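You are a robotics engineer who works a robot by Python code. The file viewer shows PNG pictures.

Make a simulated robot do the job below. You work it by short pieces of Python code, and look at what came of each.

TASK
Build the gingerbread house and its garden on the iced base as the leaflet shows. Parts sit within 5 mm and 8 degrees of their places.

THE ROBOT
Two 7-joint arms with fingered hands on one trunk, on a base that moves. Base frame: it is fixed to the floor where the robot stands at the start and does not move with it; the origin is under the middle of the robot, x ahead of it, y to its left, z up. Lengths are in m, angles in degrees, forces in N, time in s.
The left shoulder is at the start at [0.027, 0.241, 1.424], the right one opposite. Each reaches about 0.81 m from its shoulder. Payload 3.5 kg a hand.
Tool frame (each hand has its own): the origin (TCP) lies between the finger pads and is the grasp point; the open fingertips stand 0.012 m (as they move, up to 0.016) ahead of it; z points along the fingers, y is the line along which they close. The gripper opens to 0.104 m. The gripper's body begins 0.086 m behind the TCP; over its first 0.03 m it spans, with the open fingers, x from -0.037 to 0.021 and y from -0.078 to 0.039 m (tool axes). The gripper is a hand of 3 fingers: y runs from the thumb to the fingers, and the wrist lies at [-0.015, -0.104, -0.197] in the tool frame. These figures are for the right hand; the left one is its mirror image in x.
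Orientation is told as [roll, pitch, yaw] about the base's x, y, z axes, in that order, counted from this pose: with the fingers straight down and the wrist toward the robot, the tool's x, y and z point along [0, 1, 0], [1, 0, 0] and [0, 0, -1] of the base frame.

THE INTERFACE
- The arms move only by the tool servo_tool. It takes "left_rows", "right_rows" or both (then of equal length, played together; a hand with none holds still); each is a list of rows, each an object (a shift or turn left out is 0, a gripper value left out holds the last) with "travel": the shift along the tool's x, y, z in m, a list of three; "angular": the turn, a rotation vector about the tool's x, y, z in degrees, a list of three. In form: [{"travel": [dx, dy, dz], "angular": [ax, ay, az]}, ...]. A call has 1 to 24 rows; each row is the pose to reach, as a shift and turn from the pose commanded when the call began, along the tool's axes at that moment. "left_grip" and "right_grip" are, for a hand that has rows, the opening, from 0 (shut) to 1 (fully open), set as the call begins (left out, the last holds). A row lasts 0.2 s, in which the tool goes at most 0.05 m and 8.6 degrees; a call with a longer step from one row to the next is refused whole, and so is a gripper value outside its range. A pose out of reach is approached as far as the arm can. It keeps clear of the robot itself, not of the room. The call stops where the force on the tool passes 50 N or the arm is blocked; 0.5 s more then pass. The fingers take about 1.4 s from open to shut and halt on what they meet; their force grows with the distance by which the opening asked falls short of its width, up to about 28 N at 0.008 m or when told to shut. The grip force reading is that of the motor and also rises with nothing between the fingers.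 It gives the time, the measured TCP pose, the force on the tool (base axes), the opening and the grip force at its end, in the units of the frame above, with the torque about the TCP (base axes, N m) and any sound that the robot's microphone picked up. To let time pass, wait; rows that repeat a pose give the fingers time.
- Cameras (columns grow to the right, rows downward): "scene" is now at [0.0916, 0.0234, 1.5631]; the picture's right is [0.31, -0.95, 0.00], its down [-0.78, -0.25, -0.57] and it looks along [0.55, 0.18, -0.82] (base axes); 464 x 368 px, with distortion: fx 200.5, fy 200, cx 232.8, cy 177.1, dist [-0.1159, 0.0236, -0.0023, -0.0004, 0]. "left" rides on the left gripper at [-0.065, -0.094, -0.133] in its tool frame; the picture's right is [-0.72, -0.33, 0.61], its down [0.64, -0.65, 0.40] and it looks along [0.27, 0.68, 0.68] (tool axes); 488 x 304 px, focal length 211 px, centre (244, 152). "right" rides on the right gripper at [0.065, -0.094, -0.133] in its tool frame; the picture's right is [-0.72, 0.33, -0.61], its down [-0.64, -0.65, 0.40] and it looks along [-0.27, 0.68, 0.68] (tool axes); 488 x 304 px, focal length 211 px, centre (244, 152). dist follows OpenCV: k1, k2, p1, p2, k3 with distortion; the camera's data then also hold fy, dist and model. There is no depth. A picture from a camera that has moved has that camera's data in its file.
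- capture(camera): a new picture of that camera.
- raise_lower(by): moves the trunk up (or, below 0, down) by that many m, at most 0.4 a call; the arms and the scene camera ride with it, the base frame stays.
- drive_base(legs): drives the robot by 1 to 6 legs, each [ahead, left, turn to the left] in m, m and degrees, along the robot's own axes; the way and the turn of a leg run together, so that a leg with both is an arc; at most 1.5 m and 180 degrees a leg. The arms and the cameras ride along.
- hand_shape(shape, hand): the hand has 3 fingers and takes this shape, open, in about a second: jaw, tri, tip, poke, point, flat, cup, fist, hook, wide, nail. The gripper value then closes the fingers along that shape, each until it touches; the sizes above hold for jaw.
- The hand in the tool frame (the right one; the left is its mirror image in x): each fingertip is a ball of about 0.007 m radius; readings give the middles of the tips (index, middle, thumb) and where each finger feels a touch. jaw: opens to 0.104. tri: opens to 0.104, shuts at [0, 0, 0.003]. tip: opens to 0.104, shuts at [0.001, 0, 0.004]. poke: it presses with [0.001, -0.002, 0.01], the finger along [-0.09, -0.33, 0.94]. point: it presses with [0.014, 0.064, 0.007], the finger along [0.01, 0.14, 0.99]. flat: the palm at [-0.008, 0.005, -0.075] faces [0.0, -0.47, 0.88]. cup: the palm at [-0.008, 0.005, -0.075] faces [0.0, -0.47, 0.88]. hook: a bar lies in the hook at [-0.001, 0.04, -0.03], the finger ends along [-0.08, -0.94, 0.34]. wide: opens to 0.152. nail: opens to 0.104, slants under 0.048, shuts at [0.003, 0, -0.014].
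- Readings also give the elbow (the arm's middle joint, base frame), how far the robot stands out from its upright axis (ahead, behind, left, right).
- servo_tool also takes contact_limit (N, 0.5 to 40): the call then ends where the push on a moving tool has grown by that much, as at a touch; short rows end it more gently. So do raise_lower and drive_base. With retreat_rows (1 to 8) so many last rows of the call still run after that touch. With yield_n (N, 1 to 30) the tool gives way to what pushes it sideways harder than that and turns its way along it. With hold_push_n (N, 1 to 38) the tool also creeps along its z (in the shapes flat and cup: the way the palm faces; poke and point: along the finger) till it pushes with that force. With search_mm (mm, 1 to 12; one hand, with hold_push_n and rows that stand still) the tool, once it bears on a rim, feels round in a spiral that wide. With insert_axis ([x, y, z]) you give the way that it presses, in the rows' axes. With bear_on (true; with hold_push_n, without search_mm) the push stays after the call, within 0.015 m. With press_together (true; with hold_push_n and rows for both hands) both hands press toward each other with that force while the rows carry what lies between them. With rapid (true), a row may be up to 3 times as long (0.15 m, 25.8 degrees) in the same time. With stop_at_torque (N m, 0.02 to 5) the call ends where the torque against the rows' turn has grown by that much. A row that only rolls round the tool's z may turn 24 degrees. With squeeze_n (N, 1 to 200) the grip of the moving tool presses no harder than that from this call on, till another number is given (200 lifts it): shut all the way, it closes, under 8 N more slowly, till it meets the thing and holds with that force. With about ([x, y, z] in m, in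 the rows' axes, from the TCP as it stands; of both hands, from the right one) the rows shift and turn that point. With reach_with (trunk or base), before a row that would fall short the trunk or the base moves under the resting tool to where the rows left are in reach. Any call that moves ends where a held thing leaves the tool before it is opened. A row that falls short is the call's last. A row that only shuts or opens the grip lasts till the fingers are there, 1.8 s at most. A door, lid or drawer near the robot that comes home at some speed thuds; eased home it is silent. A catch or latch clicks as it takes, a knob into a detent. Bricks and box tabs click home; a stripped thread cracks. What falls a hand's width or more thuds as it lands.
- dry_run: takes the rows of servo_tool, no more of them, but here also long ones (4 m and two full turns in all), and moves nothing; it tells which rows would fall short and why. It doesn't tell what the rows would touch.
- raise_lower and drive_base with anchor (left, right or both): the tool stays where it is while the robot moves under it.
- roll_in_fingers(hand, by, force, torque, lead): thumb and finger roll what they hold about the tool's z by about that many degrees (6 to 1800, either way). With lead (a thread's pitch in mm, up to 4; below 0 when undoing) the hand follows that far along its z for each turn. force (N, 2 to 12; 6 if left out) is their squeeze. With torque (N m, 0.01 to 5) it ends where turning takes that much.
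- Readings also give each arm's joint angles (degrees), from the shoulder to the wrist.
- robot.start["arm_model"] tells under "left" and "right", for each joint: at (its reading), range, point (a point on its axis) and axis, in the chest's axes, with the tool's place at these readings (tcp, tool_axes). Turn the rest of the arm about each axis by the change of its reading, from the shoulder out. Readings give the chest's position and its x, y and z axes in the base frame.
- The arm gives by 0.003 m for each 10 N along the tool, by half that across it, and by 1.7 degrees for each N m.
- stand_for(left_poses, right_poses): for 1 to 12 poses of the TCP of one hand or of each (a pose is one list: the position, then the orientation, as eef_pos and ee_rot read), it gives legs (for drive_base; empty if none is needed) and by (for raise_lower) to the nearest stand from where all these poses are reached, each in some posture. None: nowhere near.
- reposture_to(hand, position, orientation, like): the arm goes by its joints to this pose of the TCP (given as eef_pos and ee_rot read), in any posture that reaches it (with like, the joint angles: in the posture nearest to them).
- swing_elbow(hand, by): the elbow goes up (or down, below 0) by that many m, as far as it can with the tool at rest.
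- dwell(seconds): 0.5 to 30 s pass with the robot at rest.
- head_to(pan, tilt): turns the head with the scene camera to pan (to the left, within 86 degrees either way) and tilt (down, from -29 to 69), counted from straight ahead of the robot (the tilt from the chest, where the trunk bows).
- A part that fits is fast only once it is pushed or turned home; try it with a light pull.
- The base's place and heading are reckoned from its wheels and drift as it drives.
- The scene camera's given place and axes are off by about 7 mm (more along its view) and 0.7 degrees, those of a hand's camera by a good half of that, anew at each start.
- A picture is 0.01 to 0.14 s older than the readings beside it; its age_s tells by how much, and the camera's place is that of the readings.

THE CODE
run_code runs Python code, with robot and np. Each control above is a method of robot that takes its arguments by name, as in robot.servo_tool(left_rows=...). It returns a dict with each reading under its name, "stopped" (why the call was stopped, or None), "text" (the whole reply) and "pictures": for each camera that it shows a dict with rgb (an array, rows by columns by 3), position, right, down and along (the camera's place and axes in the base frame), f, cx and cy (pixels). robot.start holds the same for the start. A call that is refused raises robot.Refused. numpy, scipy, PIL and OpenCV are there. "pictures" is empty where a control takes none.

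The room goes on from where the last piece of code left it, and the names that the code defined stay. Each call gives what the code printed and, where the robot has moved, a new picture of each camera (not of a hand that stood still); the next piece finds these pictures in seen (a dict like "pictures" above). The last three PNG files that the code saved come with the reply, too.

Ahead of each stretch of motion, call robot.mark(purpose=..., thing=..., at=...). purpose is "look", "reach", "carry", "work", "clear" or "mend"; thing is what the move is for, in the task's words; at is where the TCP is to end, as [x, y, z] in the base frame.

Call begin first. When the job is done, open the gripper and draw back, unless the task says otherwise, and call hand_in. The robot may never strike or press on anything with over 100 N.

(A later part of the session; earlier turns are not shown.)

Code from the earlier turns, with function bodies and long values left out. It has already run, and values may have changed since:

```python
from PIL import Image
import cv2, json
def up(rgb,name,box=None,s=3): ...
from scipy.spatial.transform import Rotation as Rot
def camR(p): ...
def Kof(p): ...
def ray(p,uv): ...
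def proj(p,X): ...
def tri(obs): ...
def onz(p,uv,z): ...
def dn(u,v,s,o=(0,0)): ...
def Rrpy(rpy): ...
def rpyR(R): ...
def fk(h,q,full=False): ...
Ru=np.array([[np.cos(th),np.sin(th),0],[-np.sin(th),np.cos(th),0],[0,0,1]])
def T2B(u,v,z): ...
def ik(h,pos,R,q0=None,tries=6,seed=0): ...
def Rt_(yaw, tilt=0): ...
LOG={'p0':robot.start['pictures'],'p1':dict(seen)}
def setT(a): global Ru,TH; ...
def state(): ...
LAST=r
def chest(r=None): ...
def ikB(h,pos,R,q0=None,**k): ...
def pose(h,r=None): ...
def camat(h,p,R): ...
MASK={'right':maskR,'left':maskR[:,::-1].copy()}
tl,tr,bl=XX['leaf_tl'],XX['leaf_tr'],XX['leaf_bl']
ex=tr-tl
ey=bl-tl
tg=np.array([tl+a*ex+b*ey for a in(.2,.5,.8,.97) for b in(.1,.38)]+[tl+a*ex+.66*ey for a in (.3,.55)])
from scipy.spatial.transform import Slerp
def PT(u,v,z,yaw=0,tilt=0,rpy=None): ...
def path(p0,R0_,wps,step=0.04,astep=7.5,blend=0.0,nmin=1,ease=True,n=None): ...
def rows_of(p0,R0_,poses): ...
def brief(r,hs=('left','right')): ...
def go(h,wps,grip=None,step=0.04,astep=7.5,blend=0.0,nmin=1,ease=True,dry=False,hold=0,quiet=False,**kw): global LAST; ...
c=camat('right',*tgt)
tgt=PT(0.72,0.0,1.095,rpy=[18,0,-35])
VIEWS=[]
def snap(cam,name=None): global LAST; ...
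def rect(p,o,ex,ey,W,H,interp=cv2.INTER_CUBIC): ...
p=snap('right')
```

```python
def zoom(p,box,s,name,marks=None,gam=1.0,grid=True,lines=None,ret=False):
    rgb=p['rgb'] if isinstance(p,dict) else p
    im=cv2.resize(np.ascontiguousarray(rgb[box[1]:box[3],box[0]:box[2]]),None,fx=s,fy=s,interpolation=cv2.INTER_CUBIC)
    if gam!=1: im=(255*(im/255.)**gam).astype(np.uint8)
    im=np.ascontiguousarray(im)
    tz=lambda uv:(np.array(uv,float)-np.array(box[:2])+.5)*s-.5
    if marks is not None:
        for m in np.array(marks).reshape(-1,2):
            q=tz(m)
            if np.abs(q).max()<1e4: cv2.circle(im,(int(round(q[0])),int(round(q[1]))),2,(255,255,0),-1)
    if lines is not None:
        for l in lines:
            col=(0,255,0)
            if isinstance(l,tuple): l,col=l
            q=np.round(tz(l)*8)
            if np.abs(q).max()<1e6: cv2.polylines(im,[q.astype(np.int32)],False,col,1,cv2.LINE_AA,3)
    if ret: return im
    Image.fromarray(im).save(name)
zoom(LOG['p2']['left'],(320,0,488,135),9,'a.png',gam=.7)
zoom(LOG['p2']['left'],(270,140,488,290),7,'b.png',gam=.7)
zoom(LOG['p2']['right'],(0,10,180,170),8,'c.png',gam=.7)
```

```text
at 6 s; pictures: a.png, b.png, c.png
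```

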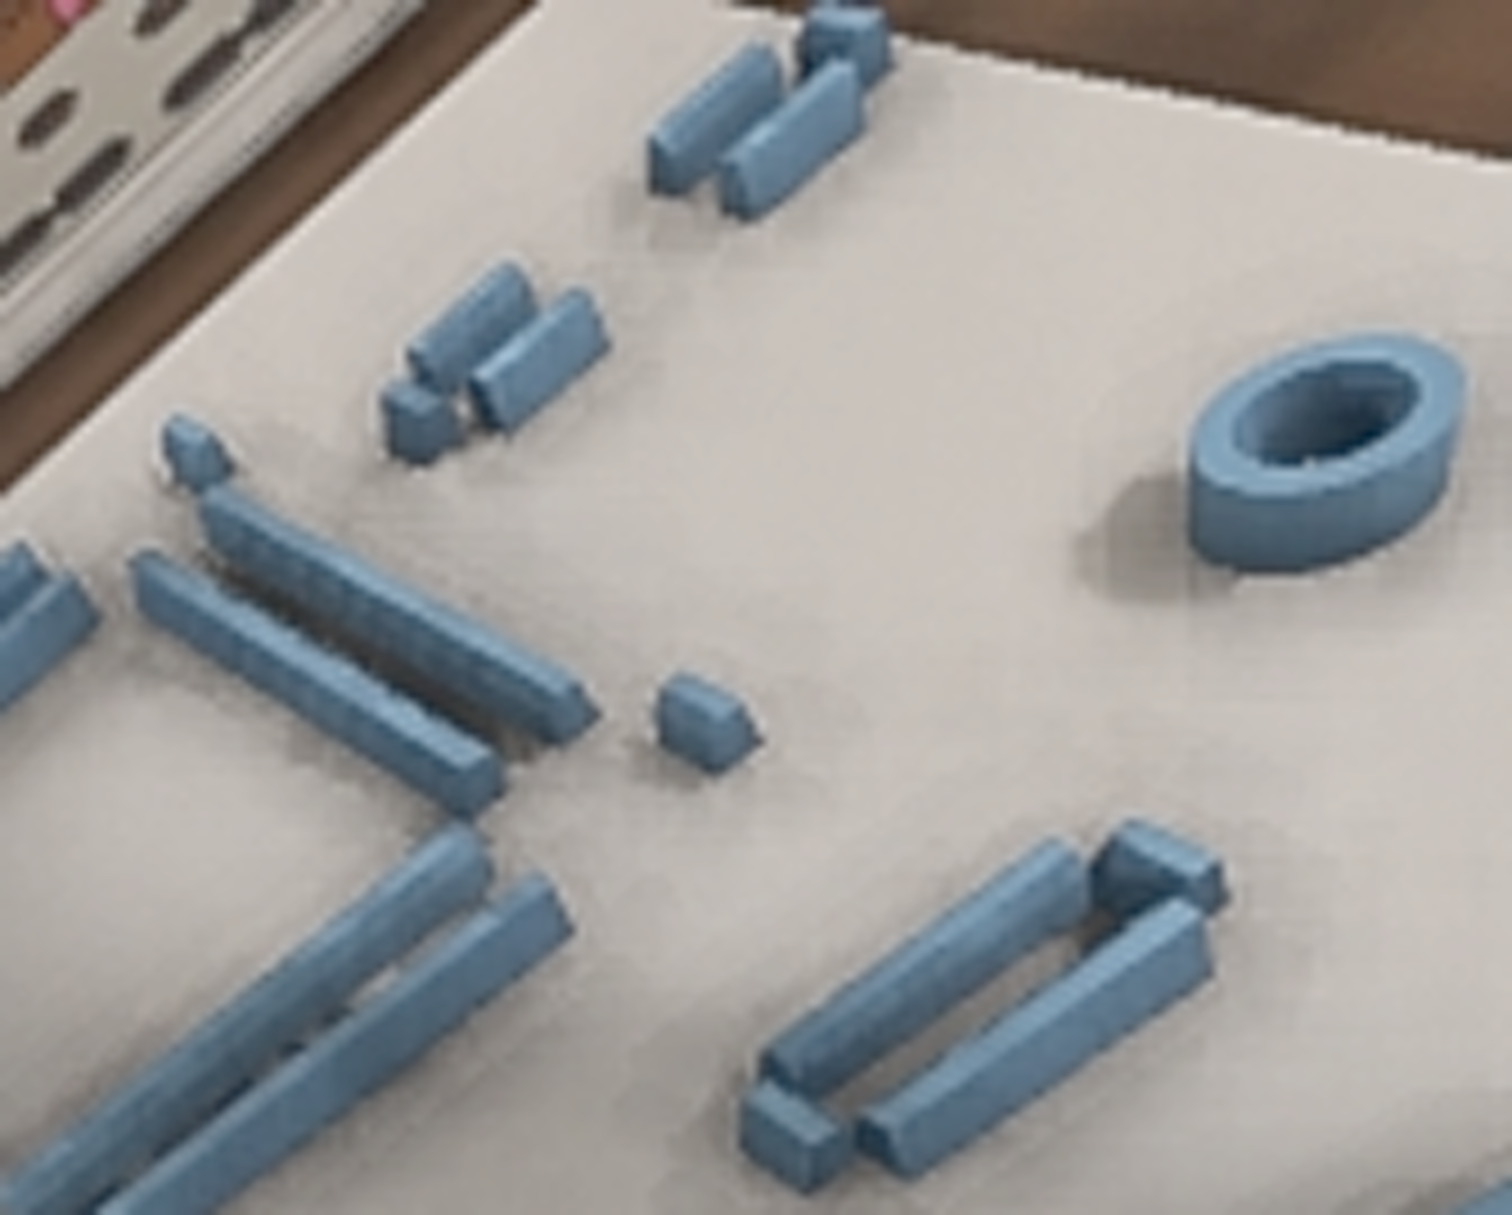

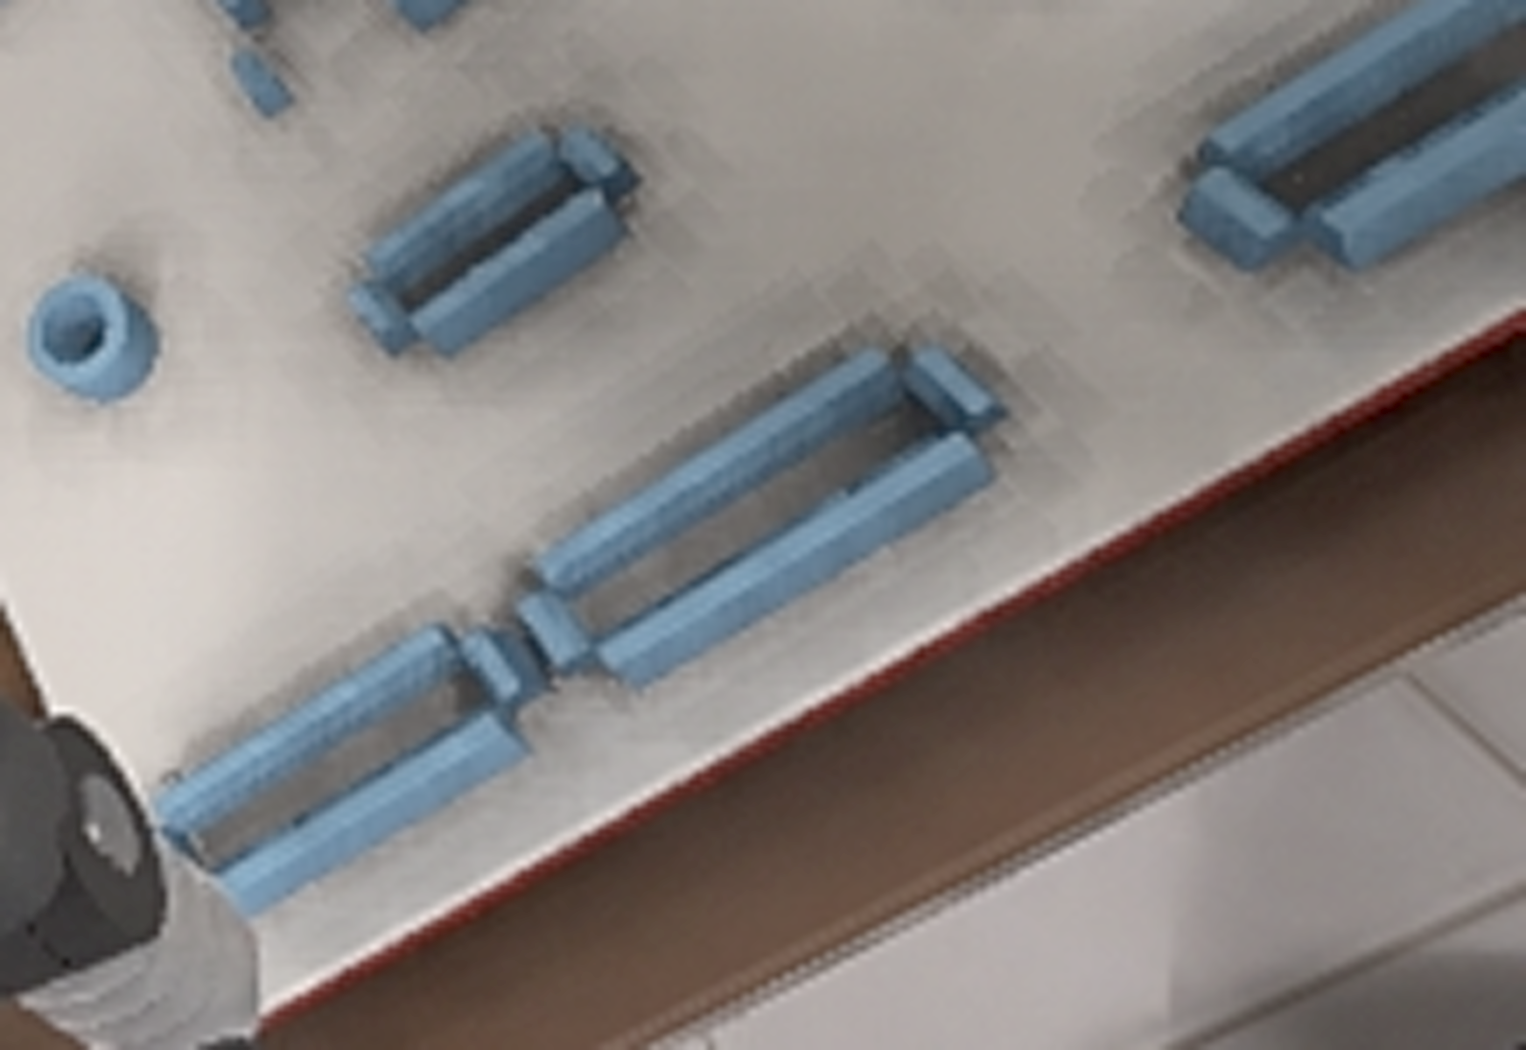

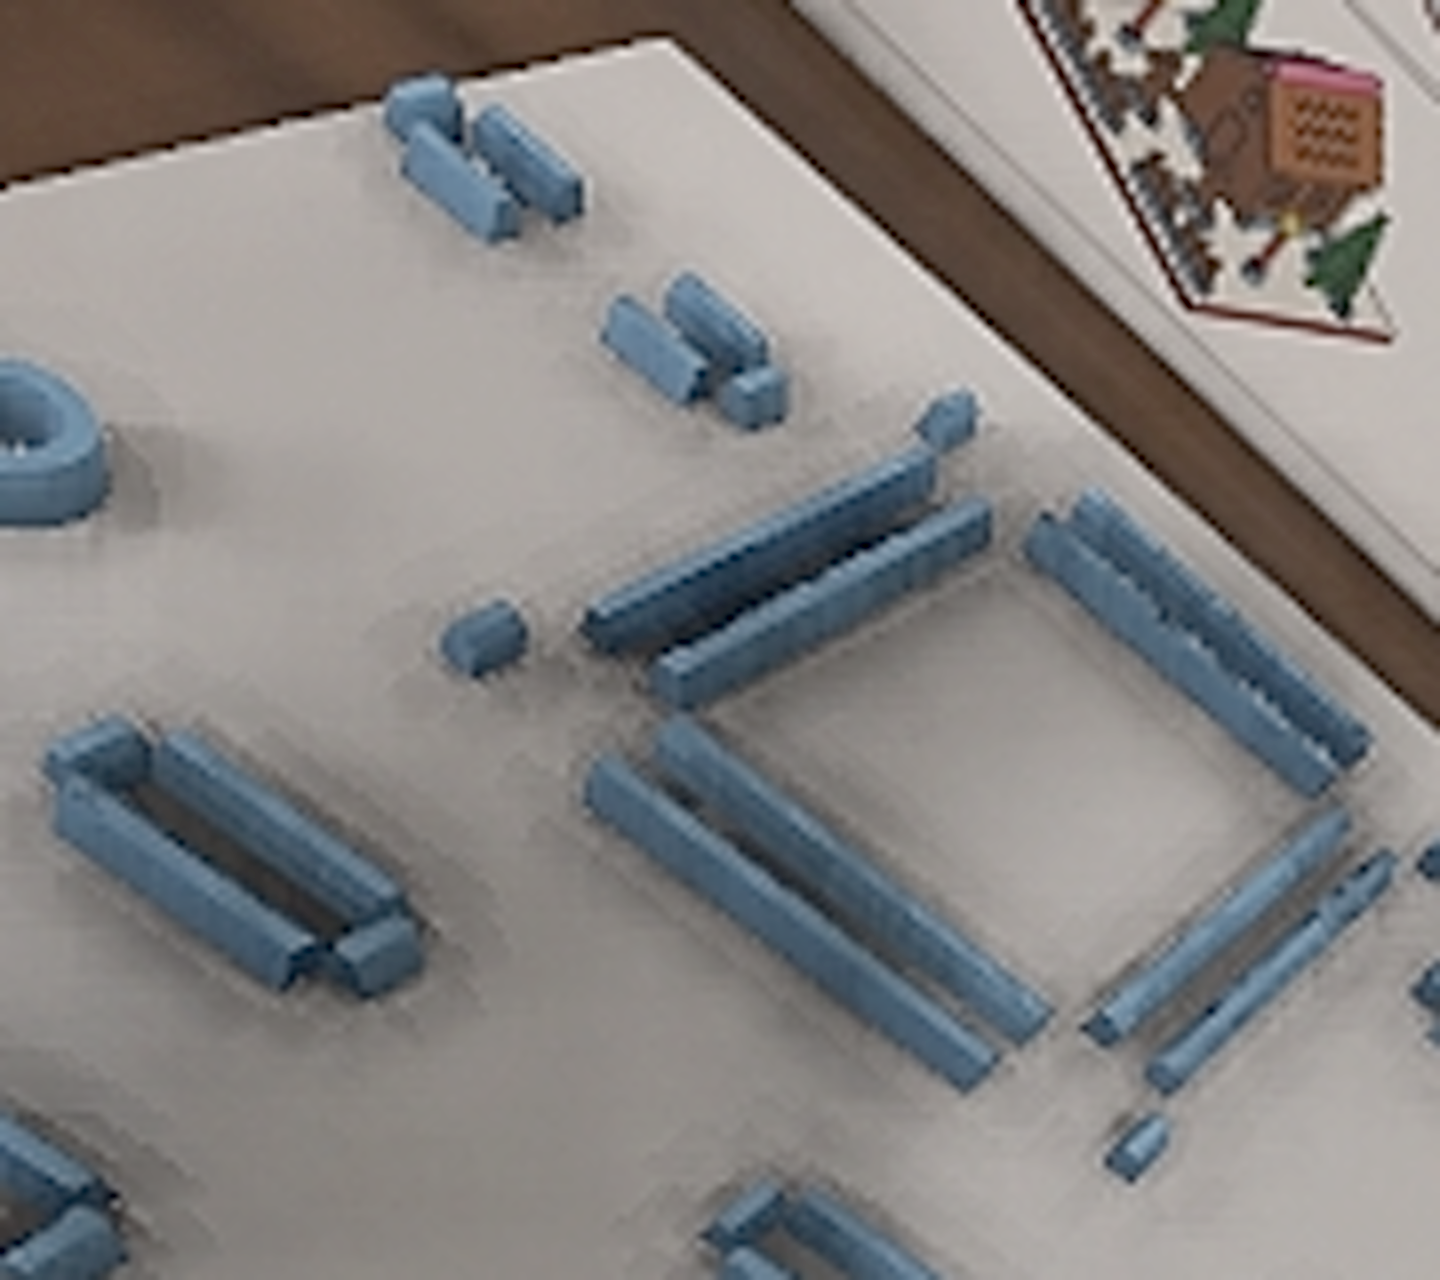

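```python
def topview(p,z,ur,vr,ppm=3000,grid=0.02,gam=.8,lab=True):
    W=int((vr[1]-vr[0])*ppm);H=int((ur[1]-ur[0])*ppm)
    im=rect(p,Ru.T@np.array([ur[1],vr[1],z]),Ru.T@np.array([0,vr[0]-vr[1],0]),Ru.T@np.array([ur[0]-ur[1],0,0]),W,H)
    im=np.ascontiguousarray((255*(im/255.)**gam).astype(np.uint8))
    if grid:
        ov=im.copy()
        for u in np.arange(np.ceil(ur[0]/grid),ur[1]/grid)*grid:
            y=int(round((ur[1]-u)*ppm-.5));cv2.line(ov,(0,y),(W,y),(255,255,0),1);cv2.putText(im,'%d'%round(u*1000),(2,y-2),0,.45,(255,0,0),1);cv2.putText(ov,'%d'%round(u*1000),(2,y-2),0,.45,(255,0,0),1)
        for v in np.arange(np.ceil(vr[0]/grid),vr[1]/grid)*grid:
            x=int(round((vr[1]-v)*ppm-.5));cv2.line(ov,(x,0),(x,H),(255,255,0),1);cv2.putText(im,'%d'%round(v*1000),(x+2,12),0,.45,(255,0,0),1);cv2.putText(ov,'%d'%round(v*1000),(x+2,12),0,.45,(255,0,0),1)
        im=cv2.addWeighted(im,.7,ov,.3,0)
    return im
def sv(im,n): Image.fromarray(im).save(n)
sv(topview(LOG['p2']['left'],.877,(.43,.76),(-.14,.24),3500),'a.png')
sv(topview(LOG['p2']['right'],.877,(.43,.76),(-.14,.24),3500),'b.png')
sv(topview(LOG['p3']['scene'],.877,(.43,.76),(-.14,.24),3500),'c.png')
```

```text
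at 6 s; pictures: a.png, b.png, c.png
```

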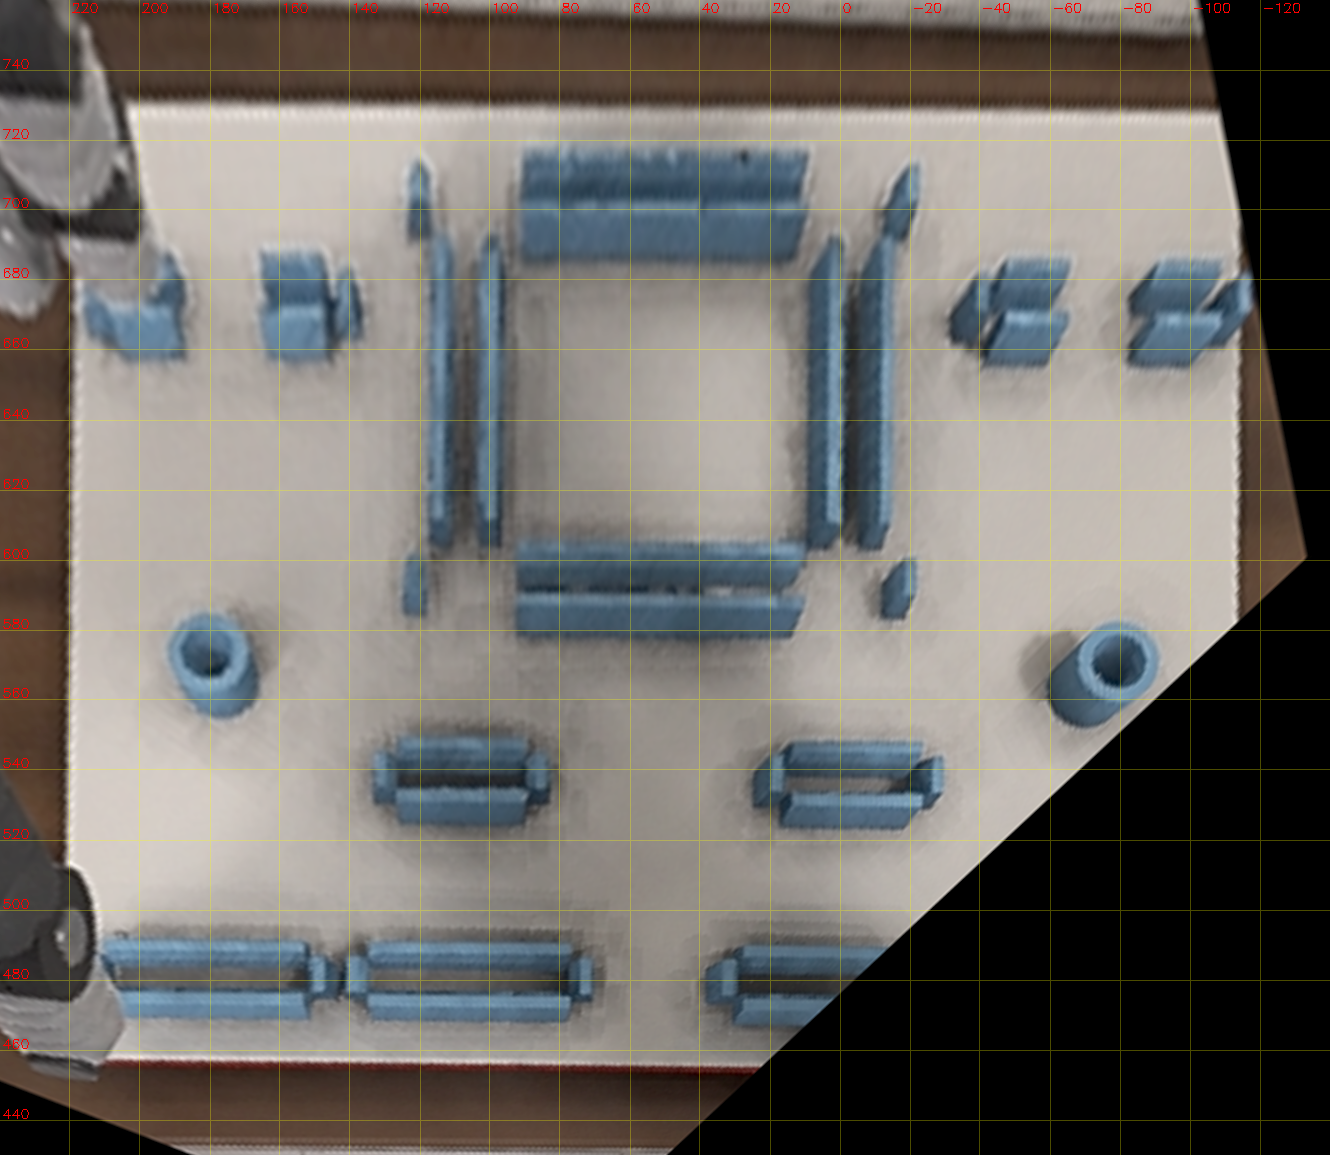

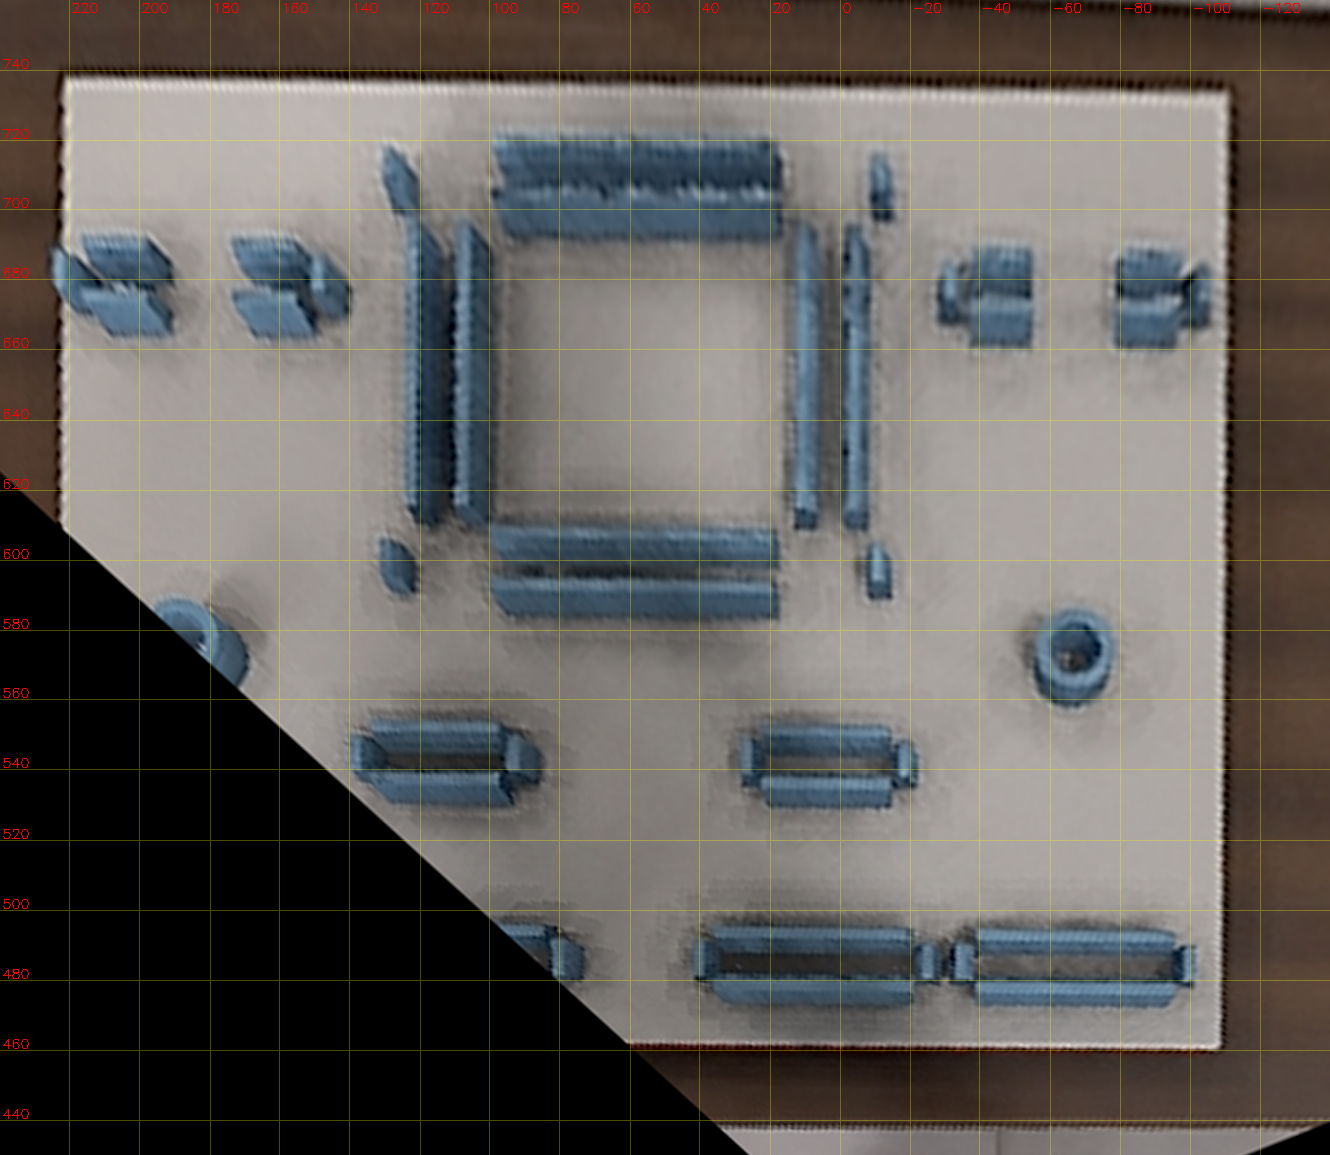

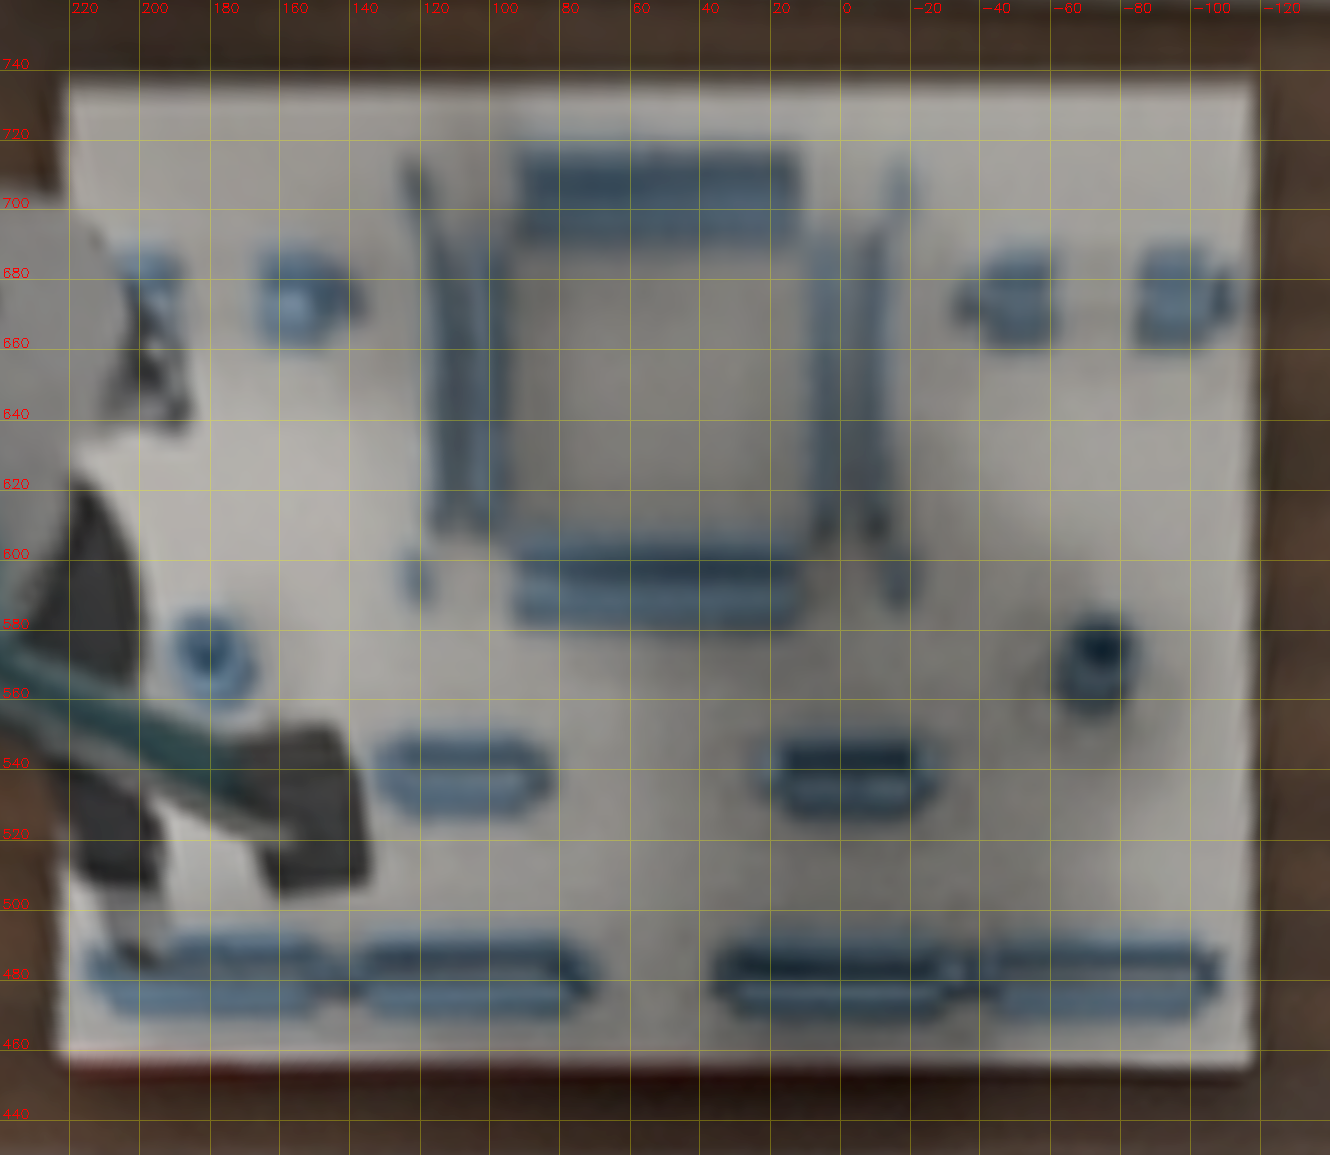

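```python
from scipy.ndimage import map_coordinates, gaussian_filter
from scipy.spatial import ConvexHull
PAR={};PRI={}
def addp(n,v,s):
    PAR[n]=float(v);PRI[n]=(float(v),s)
for c in('scene','left','right'):
    for i in range(3):
        addp(f'{c}_t{i}',0,.005 if c=='scene' else .003);addp(f'{c}_r{i}',0,np.radians(.6 if c=='scene' else .35))
def addstand(s,sig=.01):
    addp(f'od{s}_x',0,sig);addp(f'od{s}_y',0,sig);addp(f'od{s}_a',0,np.radians(1))
addstand(0)
for n,v in dict(bu=.596,bv=.055,bz=.877,ba=0,pa=.138,pb=.165,xh=.047,dg=.053,wg=.007,lg=.039,ye=.0645,ls=.005,ys=.053,ws=.007,lw=.040,xt=.073,yt=.123,wt=.007,t0=.012,t1=.029,te=.031,
  xl=-.029,yl=.123,Ro=.011,hl=.014,xm=-.058,ym=.053,wm=.009,lm=.018,em=.020,lsm=.006,xf=-.115,yf1=.050,yf2=.124,wf=.009,lf=.028,ef=.030,rw=.005,rh=.008,rt=.002,ro=0.0).items(): addp(n,v,.03 if n=='ba' else .01)
for n in('rw','rh','rt','ro'): PRI[n]=(PAR[n],.002)
def B2T(X,P):
    a=P['ba'];R=np.array([[np.cos(a),-np.sin(a),0],[np.sin(a),np.cos(a),0],[0,0,1]])
    return X@R.T+[P['bu'],P['bv'],P['bz']]
def rail(P,ax,face,sg,a0,a1):
    # rail whose inner face is at coordinate 'face' on axis ax, body toward sg
    w,h,t=P['rw'],P['rh'],P['rt']
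    cs=[(0,0),(w,0),(w-P['ro'],h),(w-P['ro']-t,h),(0,h*.5)]
    V=np.array([[face+sg*d,a,z] for a in(a0,a1) for d,z in cs])
    return V if ax==0 else V[:,[1,0,2]]
def base_polys(P):
    L=[]
    def groove(x,y,w,a0,a1):
        for s in(-1,1): L.append(rail(P,0,x+s*w/2,s,y+a0,y+a1))
    def stops(x,y,e,l):
        for s in(-1,1): L.append(rail(P,1,y+s*e,s,x-l,x+l))
    for s in(-1,1):
        groove(P['xh']+s*P['dg'],0,P['wg'],-P['lg'],P['lg']);stops(P['xh']+s*P['dg'],0,P['ye'],P['ls'])
        for k in(-1,1): L.append(rail(P,1,s*P['ys']+k*P['ws']/2,k,P['xh']-P['lw'],P['xh']+P['lw']))
        groove(P['xt'],s*P['yt'],P['wt'],P['t0'],P['t1']);groove(P['xt'],s*P['yt'],P['wt'],-P['t1'],-P['t0']);stops(P['xt'],s*P['yt'],P['te'],P['ls'])
        groove(P['xm'],s*P['ym'],P['wm'],-P['lm'],P['lm']);stops(P['xm'],s*P['ym'],P['em'],P['lsm'])
        for y in('yf1','yf2'): groove(P['xf'],s*P[y],P['wf'],-P['lf'],P['lf']);stops(P['xf'],s*P[y],P['ef'],P['lsm'])
        a=np.arange(16)*np.pi/8
        L.append(np.array([[P['xl']+P['Ro']*np.cos(t),s*P['yl']+P['Ro']*np.sin(t),z] for z in(0,P['hl']) for t in a]))
    return [B2T(v,P) for v in L]
def plate_poly(P): return B2T(np.array([[a*P['pa'],b*P['pb'],0] for a,b in((1,1),(1,-1),(-1,-1),(-1,1))]),P)
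# model: name -> (class, function giving list of convex vertex sets in T frame)
MOD={'rails':('blue',base_polys),'plate':('white',lambda P:[plate_poly(P)])}
CV={}
def addview(name,p,cam,stand,use=None,excl=None):
    p=dict(p);p['cam']=cam;p['stand']=stand;p['name']=name;p['use']=use;p['excl']=excl or [];CV[name]=p
    for i in range(3):
        addp(f'{name}_jt{i}',0,.0006);addp(f'{name}_jr{i}',0,np.radians(.08))
    return p
def cal(p,P=None):
    # calibrated camera in the T frame
    P=P or PAR;c=p['cam'];A=camR(p);U,_,Vt=np.linalg.svd(A);A=U@Vt;n=p.get('name')
    t=np.array([P[f'{c}_t{i}']+P.get(f'{n}_jt{i}',0) for i in range(3)]);r=np.array([P[f'{c}_r{i}']+P.get(f'{n}_jr{i}',0) for i in range(3)])
    pos=Ru@(p['position']+t@A);A=cv2.Rodrigues(r)[0]@A@Ru.T
    s=p.get('stand',1)
    if f'od{s}_x' in P:
        Rz=cv2.Rodrigues(np.array([0,0,P[f'od{s}_a']]))[0];c0=np.array([.6,.05,0])
        pos=Rz@(pos-c0)+c0+[P[f'od{s}_x'],P[f'od{s}_y'],0];A=A@Rz.T
    q=dict(p);q.update(position=pos,right=A[0],down=A[1],along=A[2]);return q
def chan(p,cl):
    k='ch_'+cl
    if k not in p:
        f=p['rgb'].astype(float);R,G,B=f[...,0],f[...,1],f[...,2]
        c={'blue':(B-R)*1.5,'white':(R+G+B)/3,'brown':(R-G)*2+ (G-B)*.0,'green':(G-R)*2,'tan':G*1.5,'pink':(R-G)+(B-G),'yellow':(G-B)*1.2,'red':(R-G)*1.5}[cl]
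        p[k]=gaussian_filter(c,.5)
    return p[k]
def inside(H,Q,m):
    e=np.roll(H,-1,0)-H;n=np.c_[e[:,1],-e[:,0]];n/=np.linalg.norm(n,axis=1)[:,None]+1e-12
    return (((Q[:,None]-H[None])*n).sum(-1)<m).all(1)
def measure(p,rng_=2.0,thr=10,names=None):
    c=cal(p);Hh,Ww=p['rgb'].shape[:2];out={}
    mk=np.zeros((Hh,Ww),np.uint8) if p['cam']=='scene' or p.get('nomask') else cv2.dilate(MASK[p['cam']],np.ones((7,7)))
    for e in p['excl']: cv2.fillPoly(mk,[np.array(e,np.int32)],1)
    use=[n for n in MOD if (p['use'] is None and n in('rails','plate')) or (p['use'] is not None and n in p['use'])]
    allH=[]
    for n in use:
        off=0
        for V in MOD[n][1](PAR):
            if ((V-c['position'])@c['along']).min()>.03:
                uv=proj(c,V)
                try: hv=ConvexHull(uv).vertices;allH.append((n,off,V,uv,hv,np.linalg.norm(V.mean(0)-c['position'])))
                except Exception: pass
            off+=len(V)
    for n,off,V,uv,hv,dist in allH:
        if names is not None and n not in names: continue
        cl=MOD[n][0]
        if cl is None: continue
        im=chan(p,cl)
        for a,b in zip(hv,np.roll(hv,-1)):
            ln=np.linalg.norm(uv[b]-uv[a])
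            if ln<2.0 or ln>3000: continue
            k=max(1,int(ln/2.5));s=(np.arange(k)+.5)/k
            if ln>6: s=s[(s*ln>1.5)&((1-s)*ln>1.5)]
            if not len(s): continue
            X=V[a]+s[:,None]*(V[b]-V[a]);Q=proj(c,X).reshape(-1,2);tn=proj(c,X+1e-3*(V[b]-V[a])).reshape(-1,2)-Q
            tn/=np.linalg.norm(tn,axis=1)[:,None];nr=np.c_[tn[:,1],-tn[:,0]]
            ok=(Q[:,0]>3)&(Q[:,0]<Ww-4)&(Q[:,1]>3)&(Q[:,1]<Hh-4)
            if not ok.any(): continue
            ok[ok]&=mk[Q[ok,1].astype(int),Q[ok,0].astype(int)]==0
            for n2,off2,V2,uv2,hv2,d2 in allH:
                if V2 is V or n2 in FLAT: continue
                if uv2[:,0].min()>Q[:,0].max()+4 or uv2[:,0].max()<Q[:,0].min()-4 or uv2[:,1].min()>Q[:,1].max()+4 or uv2[:,1].max()<Q[:,1].min()-4: continue
                if MOD[n2][0]==cl or d2<dist or n in FLAT: ok&=~inside(uv2[hv2],Q+nr*1.0,1.0)
            if not ok.any(): continue
            s,Q,nr=s[ok],Q[ok],nr[ok];d=np.arange(-rng_-.5,rng_+.51,.25)
            G=Q[:,None]+d[None,:,None]*nr[:,None]
            f=lambda G:map_coordinates(im,[G[...,1],G[...,0]],order=1,mode='nearest')
            g=f(G-.6*nr[:,None])-f(G+.6*nr[:,None]);i=g.argmax(1);gm=g.max(1)
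            w=np.clip(g-.6*gm[:,None],0,None)*(np.abs(d[None]-d[i][:,None])<1.3);dd=(w*d).sum(1)/(w.sum(1)+1e-9)
            ok=(gm>thr)&(i>1)&(i<len(d)-2)
            for j in np.where(ok)[0]: out.setdefault(n,[]).append([off+a,off+b,s[j],*(Q[j]+dd[j]*nr[j]),*nr[j]])
    return {n:np.array(v) for n,v in out.items()}
FLAT={'plate'}
TIES=[]  # (view, function(P)->X, uv, weight)
def solve(views,free,M,iters=3,sig=.6,ties=None,verbose=True):
    ties=[t for t in (TIES if ties is None else ties) if t[0] in views]
    need=sorted({n for v in views for n in M.get(v,{})})
    def geo(P,which=None): return {n:np.vstack(MOD[n][1](P)) for n in (need if which is None else which)}
    def rv(v,P,G):
        c=cal(CV[v],P);o=[np.zeros(0)]
        for n,m in M.get(v,{}).items():
            V=G[n];X=V[m[:,0].astype(int)]*(1-m[:,2:3])+V[m[:,1].astype(int)]*m[:,2:3]
            o.append(((proj(c,X).reshape(-1,2)-m[:,3:5])*m[:,5:7]).sum(1))
        for t in ties:
            if t[0]==v: o.append((proj(c,t[1](P))-t[2]).ravel()*t[3])
        return np.concatenate(o)
    for it in range(iters):
        G=geo(PAR);r0={v:rv(v,PAR,G) for v in views};r=np.concatenate([r0[v] for v in views]);J=np.zeros((len(r),len(free)))
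        ofs=dict(zip(views,np.r_[0,np.cumsum([len(r0[v]) for v in views])]))
        for j,n in enumerate(free):
            P=dict(PAR);P[n]+=1e-5
            if '_j' in n: vs=[v for v in views if n.startswith(v+'_j')];G2=G
            elif n.split('_')[0] in('scene','left','right'): vs=[v for v in views if CV[v]['cam']==n.split('_')[0]];G2=G
            elif n.startswith('od'): vs=[v for v in views if n.startswith('od%s_'%CV[v]['stand'])];G2=G
            else: vs=views;G2=geo(P)
            for v in vs: J[ofs[v]:ofs[v]+len(r0[v]),j]=(rv(v,P,G2)-r0[v])/1e-5
        w=1/(1+(r/sig)**2)/1.0
        ps=np.array([PRI[n][1] for n in free]);pr=np.array([PAR[n]-PRI[n][0] for n in free])
        Hs=J.T@(J*w[:,None])+np.diag(1/ps**2);dx=-np.linalg.solve(Hs,J.T@(w*r)+pr/ps**2)
        for n,d in zip(free,dx): PAR[n]+=d
    global SD
    SD=dict(zip(free,np.sqrt(np.diag(np.linalg.inv(Hs)))))
    if verbose:
        G=geo(PAR);print({v:(len(r0[v]),round(float(np.median(np.abs(rv(v,PAR,G)))),2)) for v in views if len(r0[v])})
def overlay(p,names,box=None,s=3,name='a.png',gam=.8,ret=False):
    c=cal(p);L=[]
    for n in names:
        for V in MOD[n][1](PAR):
            if ((V-c['position'])@c['along']).min()<.02: continue
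            uv=proj(c,V);hv=ConvexHull(uv,qhull_options='QJ').vertices
            for a,b in zip(hv,np.roll(hv,-1)): L.append(proj(c,V[a]+np.linspace(0,1,6)[:,None]*(V[b]-V[a])))
    return zoom(p,box or (0,0,p['rgb'].shape[1],p['rgb'].shape[0]),s,name,lines=L,gam=gam,ret=ret)
for k in('p0','p1','p2','p3'):
    for c in LOG[k]:
        if k=='p3' and c=='left': continue
        addview(k+c[0].upper(),LOG[k][c],c,0 if k in('p0','p1') else 1)
CV['p0S']['excl']=[[(100,240),(165,145),(200,130),(240,148),(252,200),(150,240)]]
CV['p1S']['excl']=[[(100,260),(160,150),(190,138),(238,155),(248,200),(150,250)]]
for v in('p2S','p3S'): CV[v]['excl']=[[(100,205),(190,203),(204,240),(200,260),(182,264),(100,270)]]
jit=lambda v:[f'{v}_j{a}{i}' for a in'tr' for i in range(3)]
# first align each view loosely on its own
for v in CV:
    for n in jit(v): PRI[n]=(0,PRI[n][1]*8)
    for rg in(7,4,2.5):
        solve([v],jit(v),{v:measure(CV[v],rg)},sig=rg/2,verbose=rg<3)
    for n in jit(v): PRI[n]=(0,PRI[n][1]/8)
overlay(CV['p2L'],['rails','plate'],(200,0,488,304),4,'a.png');overlay(CV['p2R'],['rails','plate'],(0,0,260,290),4,'b.png');overlay(CV['p3R'],['rails','plate'],(0,200,300,304),4,'c.png')
```

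```text
{'p0S': (39, 0.19)}
{'p0R': (543, 0.44)}
{'p0L': (372, 0.42)}
{'p1S': (92, 0.24)}
{'p1R': (450, 0.45)}
{'p1L': (316, 0.5)}
{'p2S': (231, 0.33)}
{'p2R': (901, 0.62)}
{'p2L': (1016, 0.67)}
{'p3S': (231, 0.32)}
{'p3R': (130, 0.76)}
at 6 s; pictures: a.png, b.png, c.png
```

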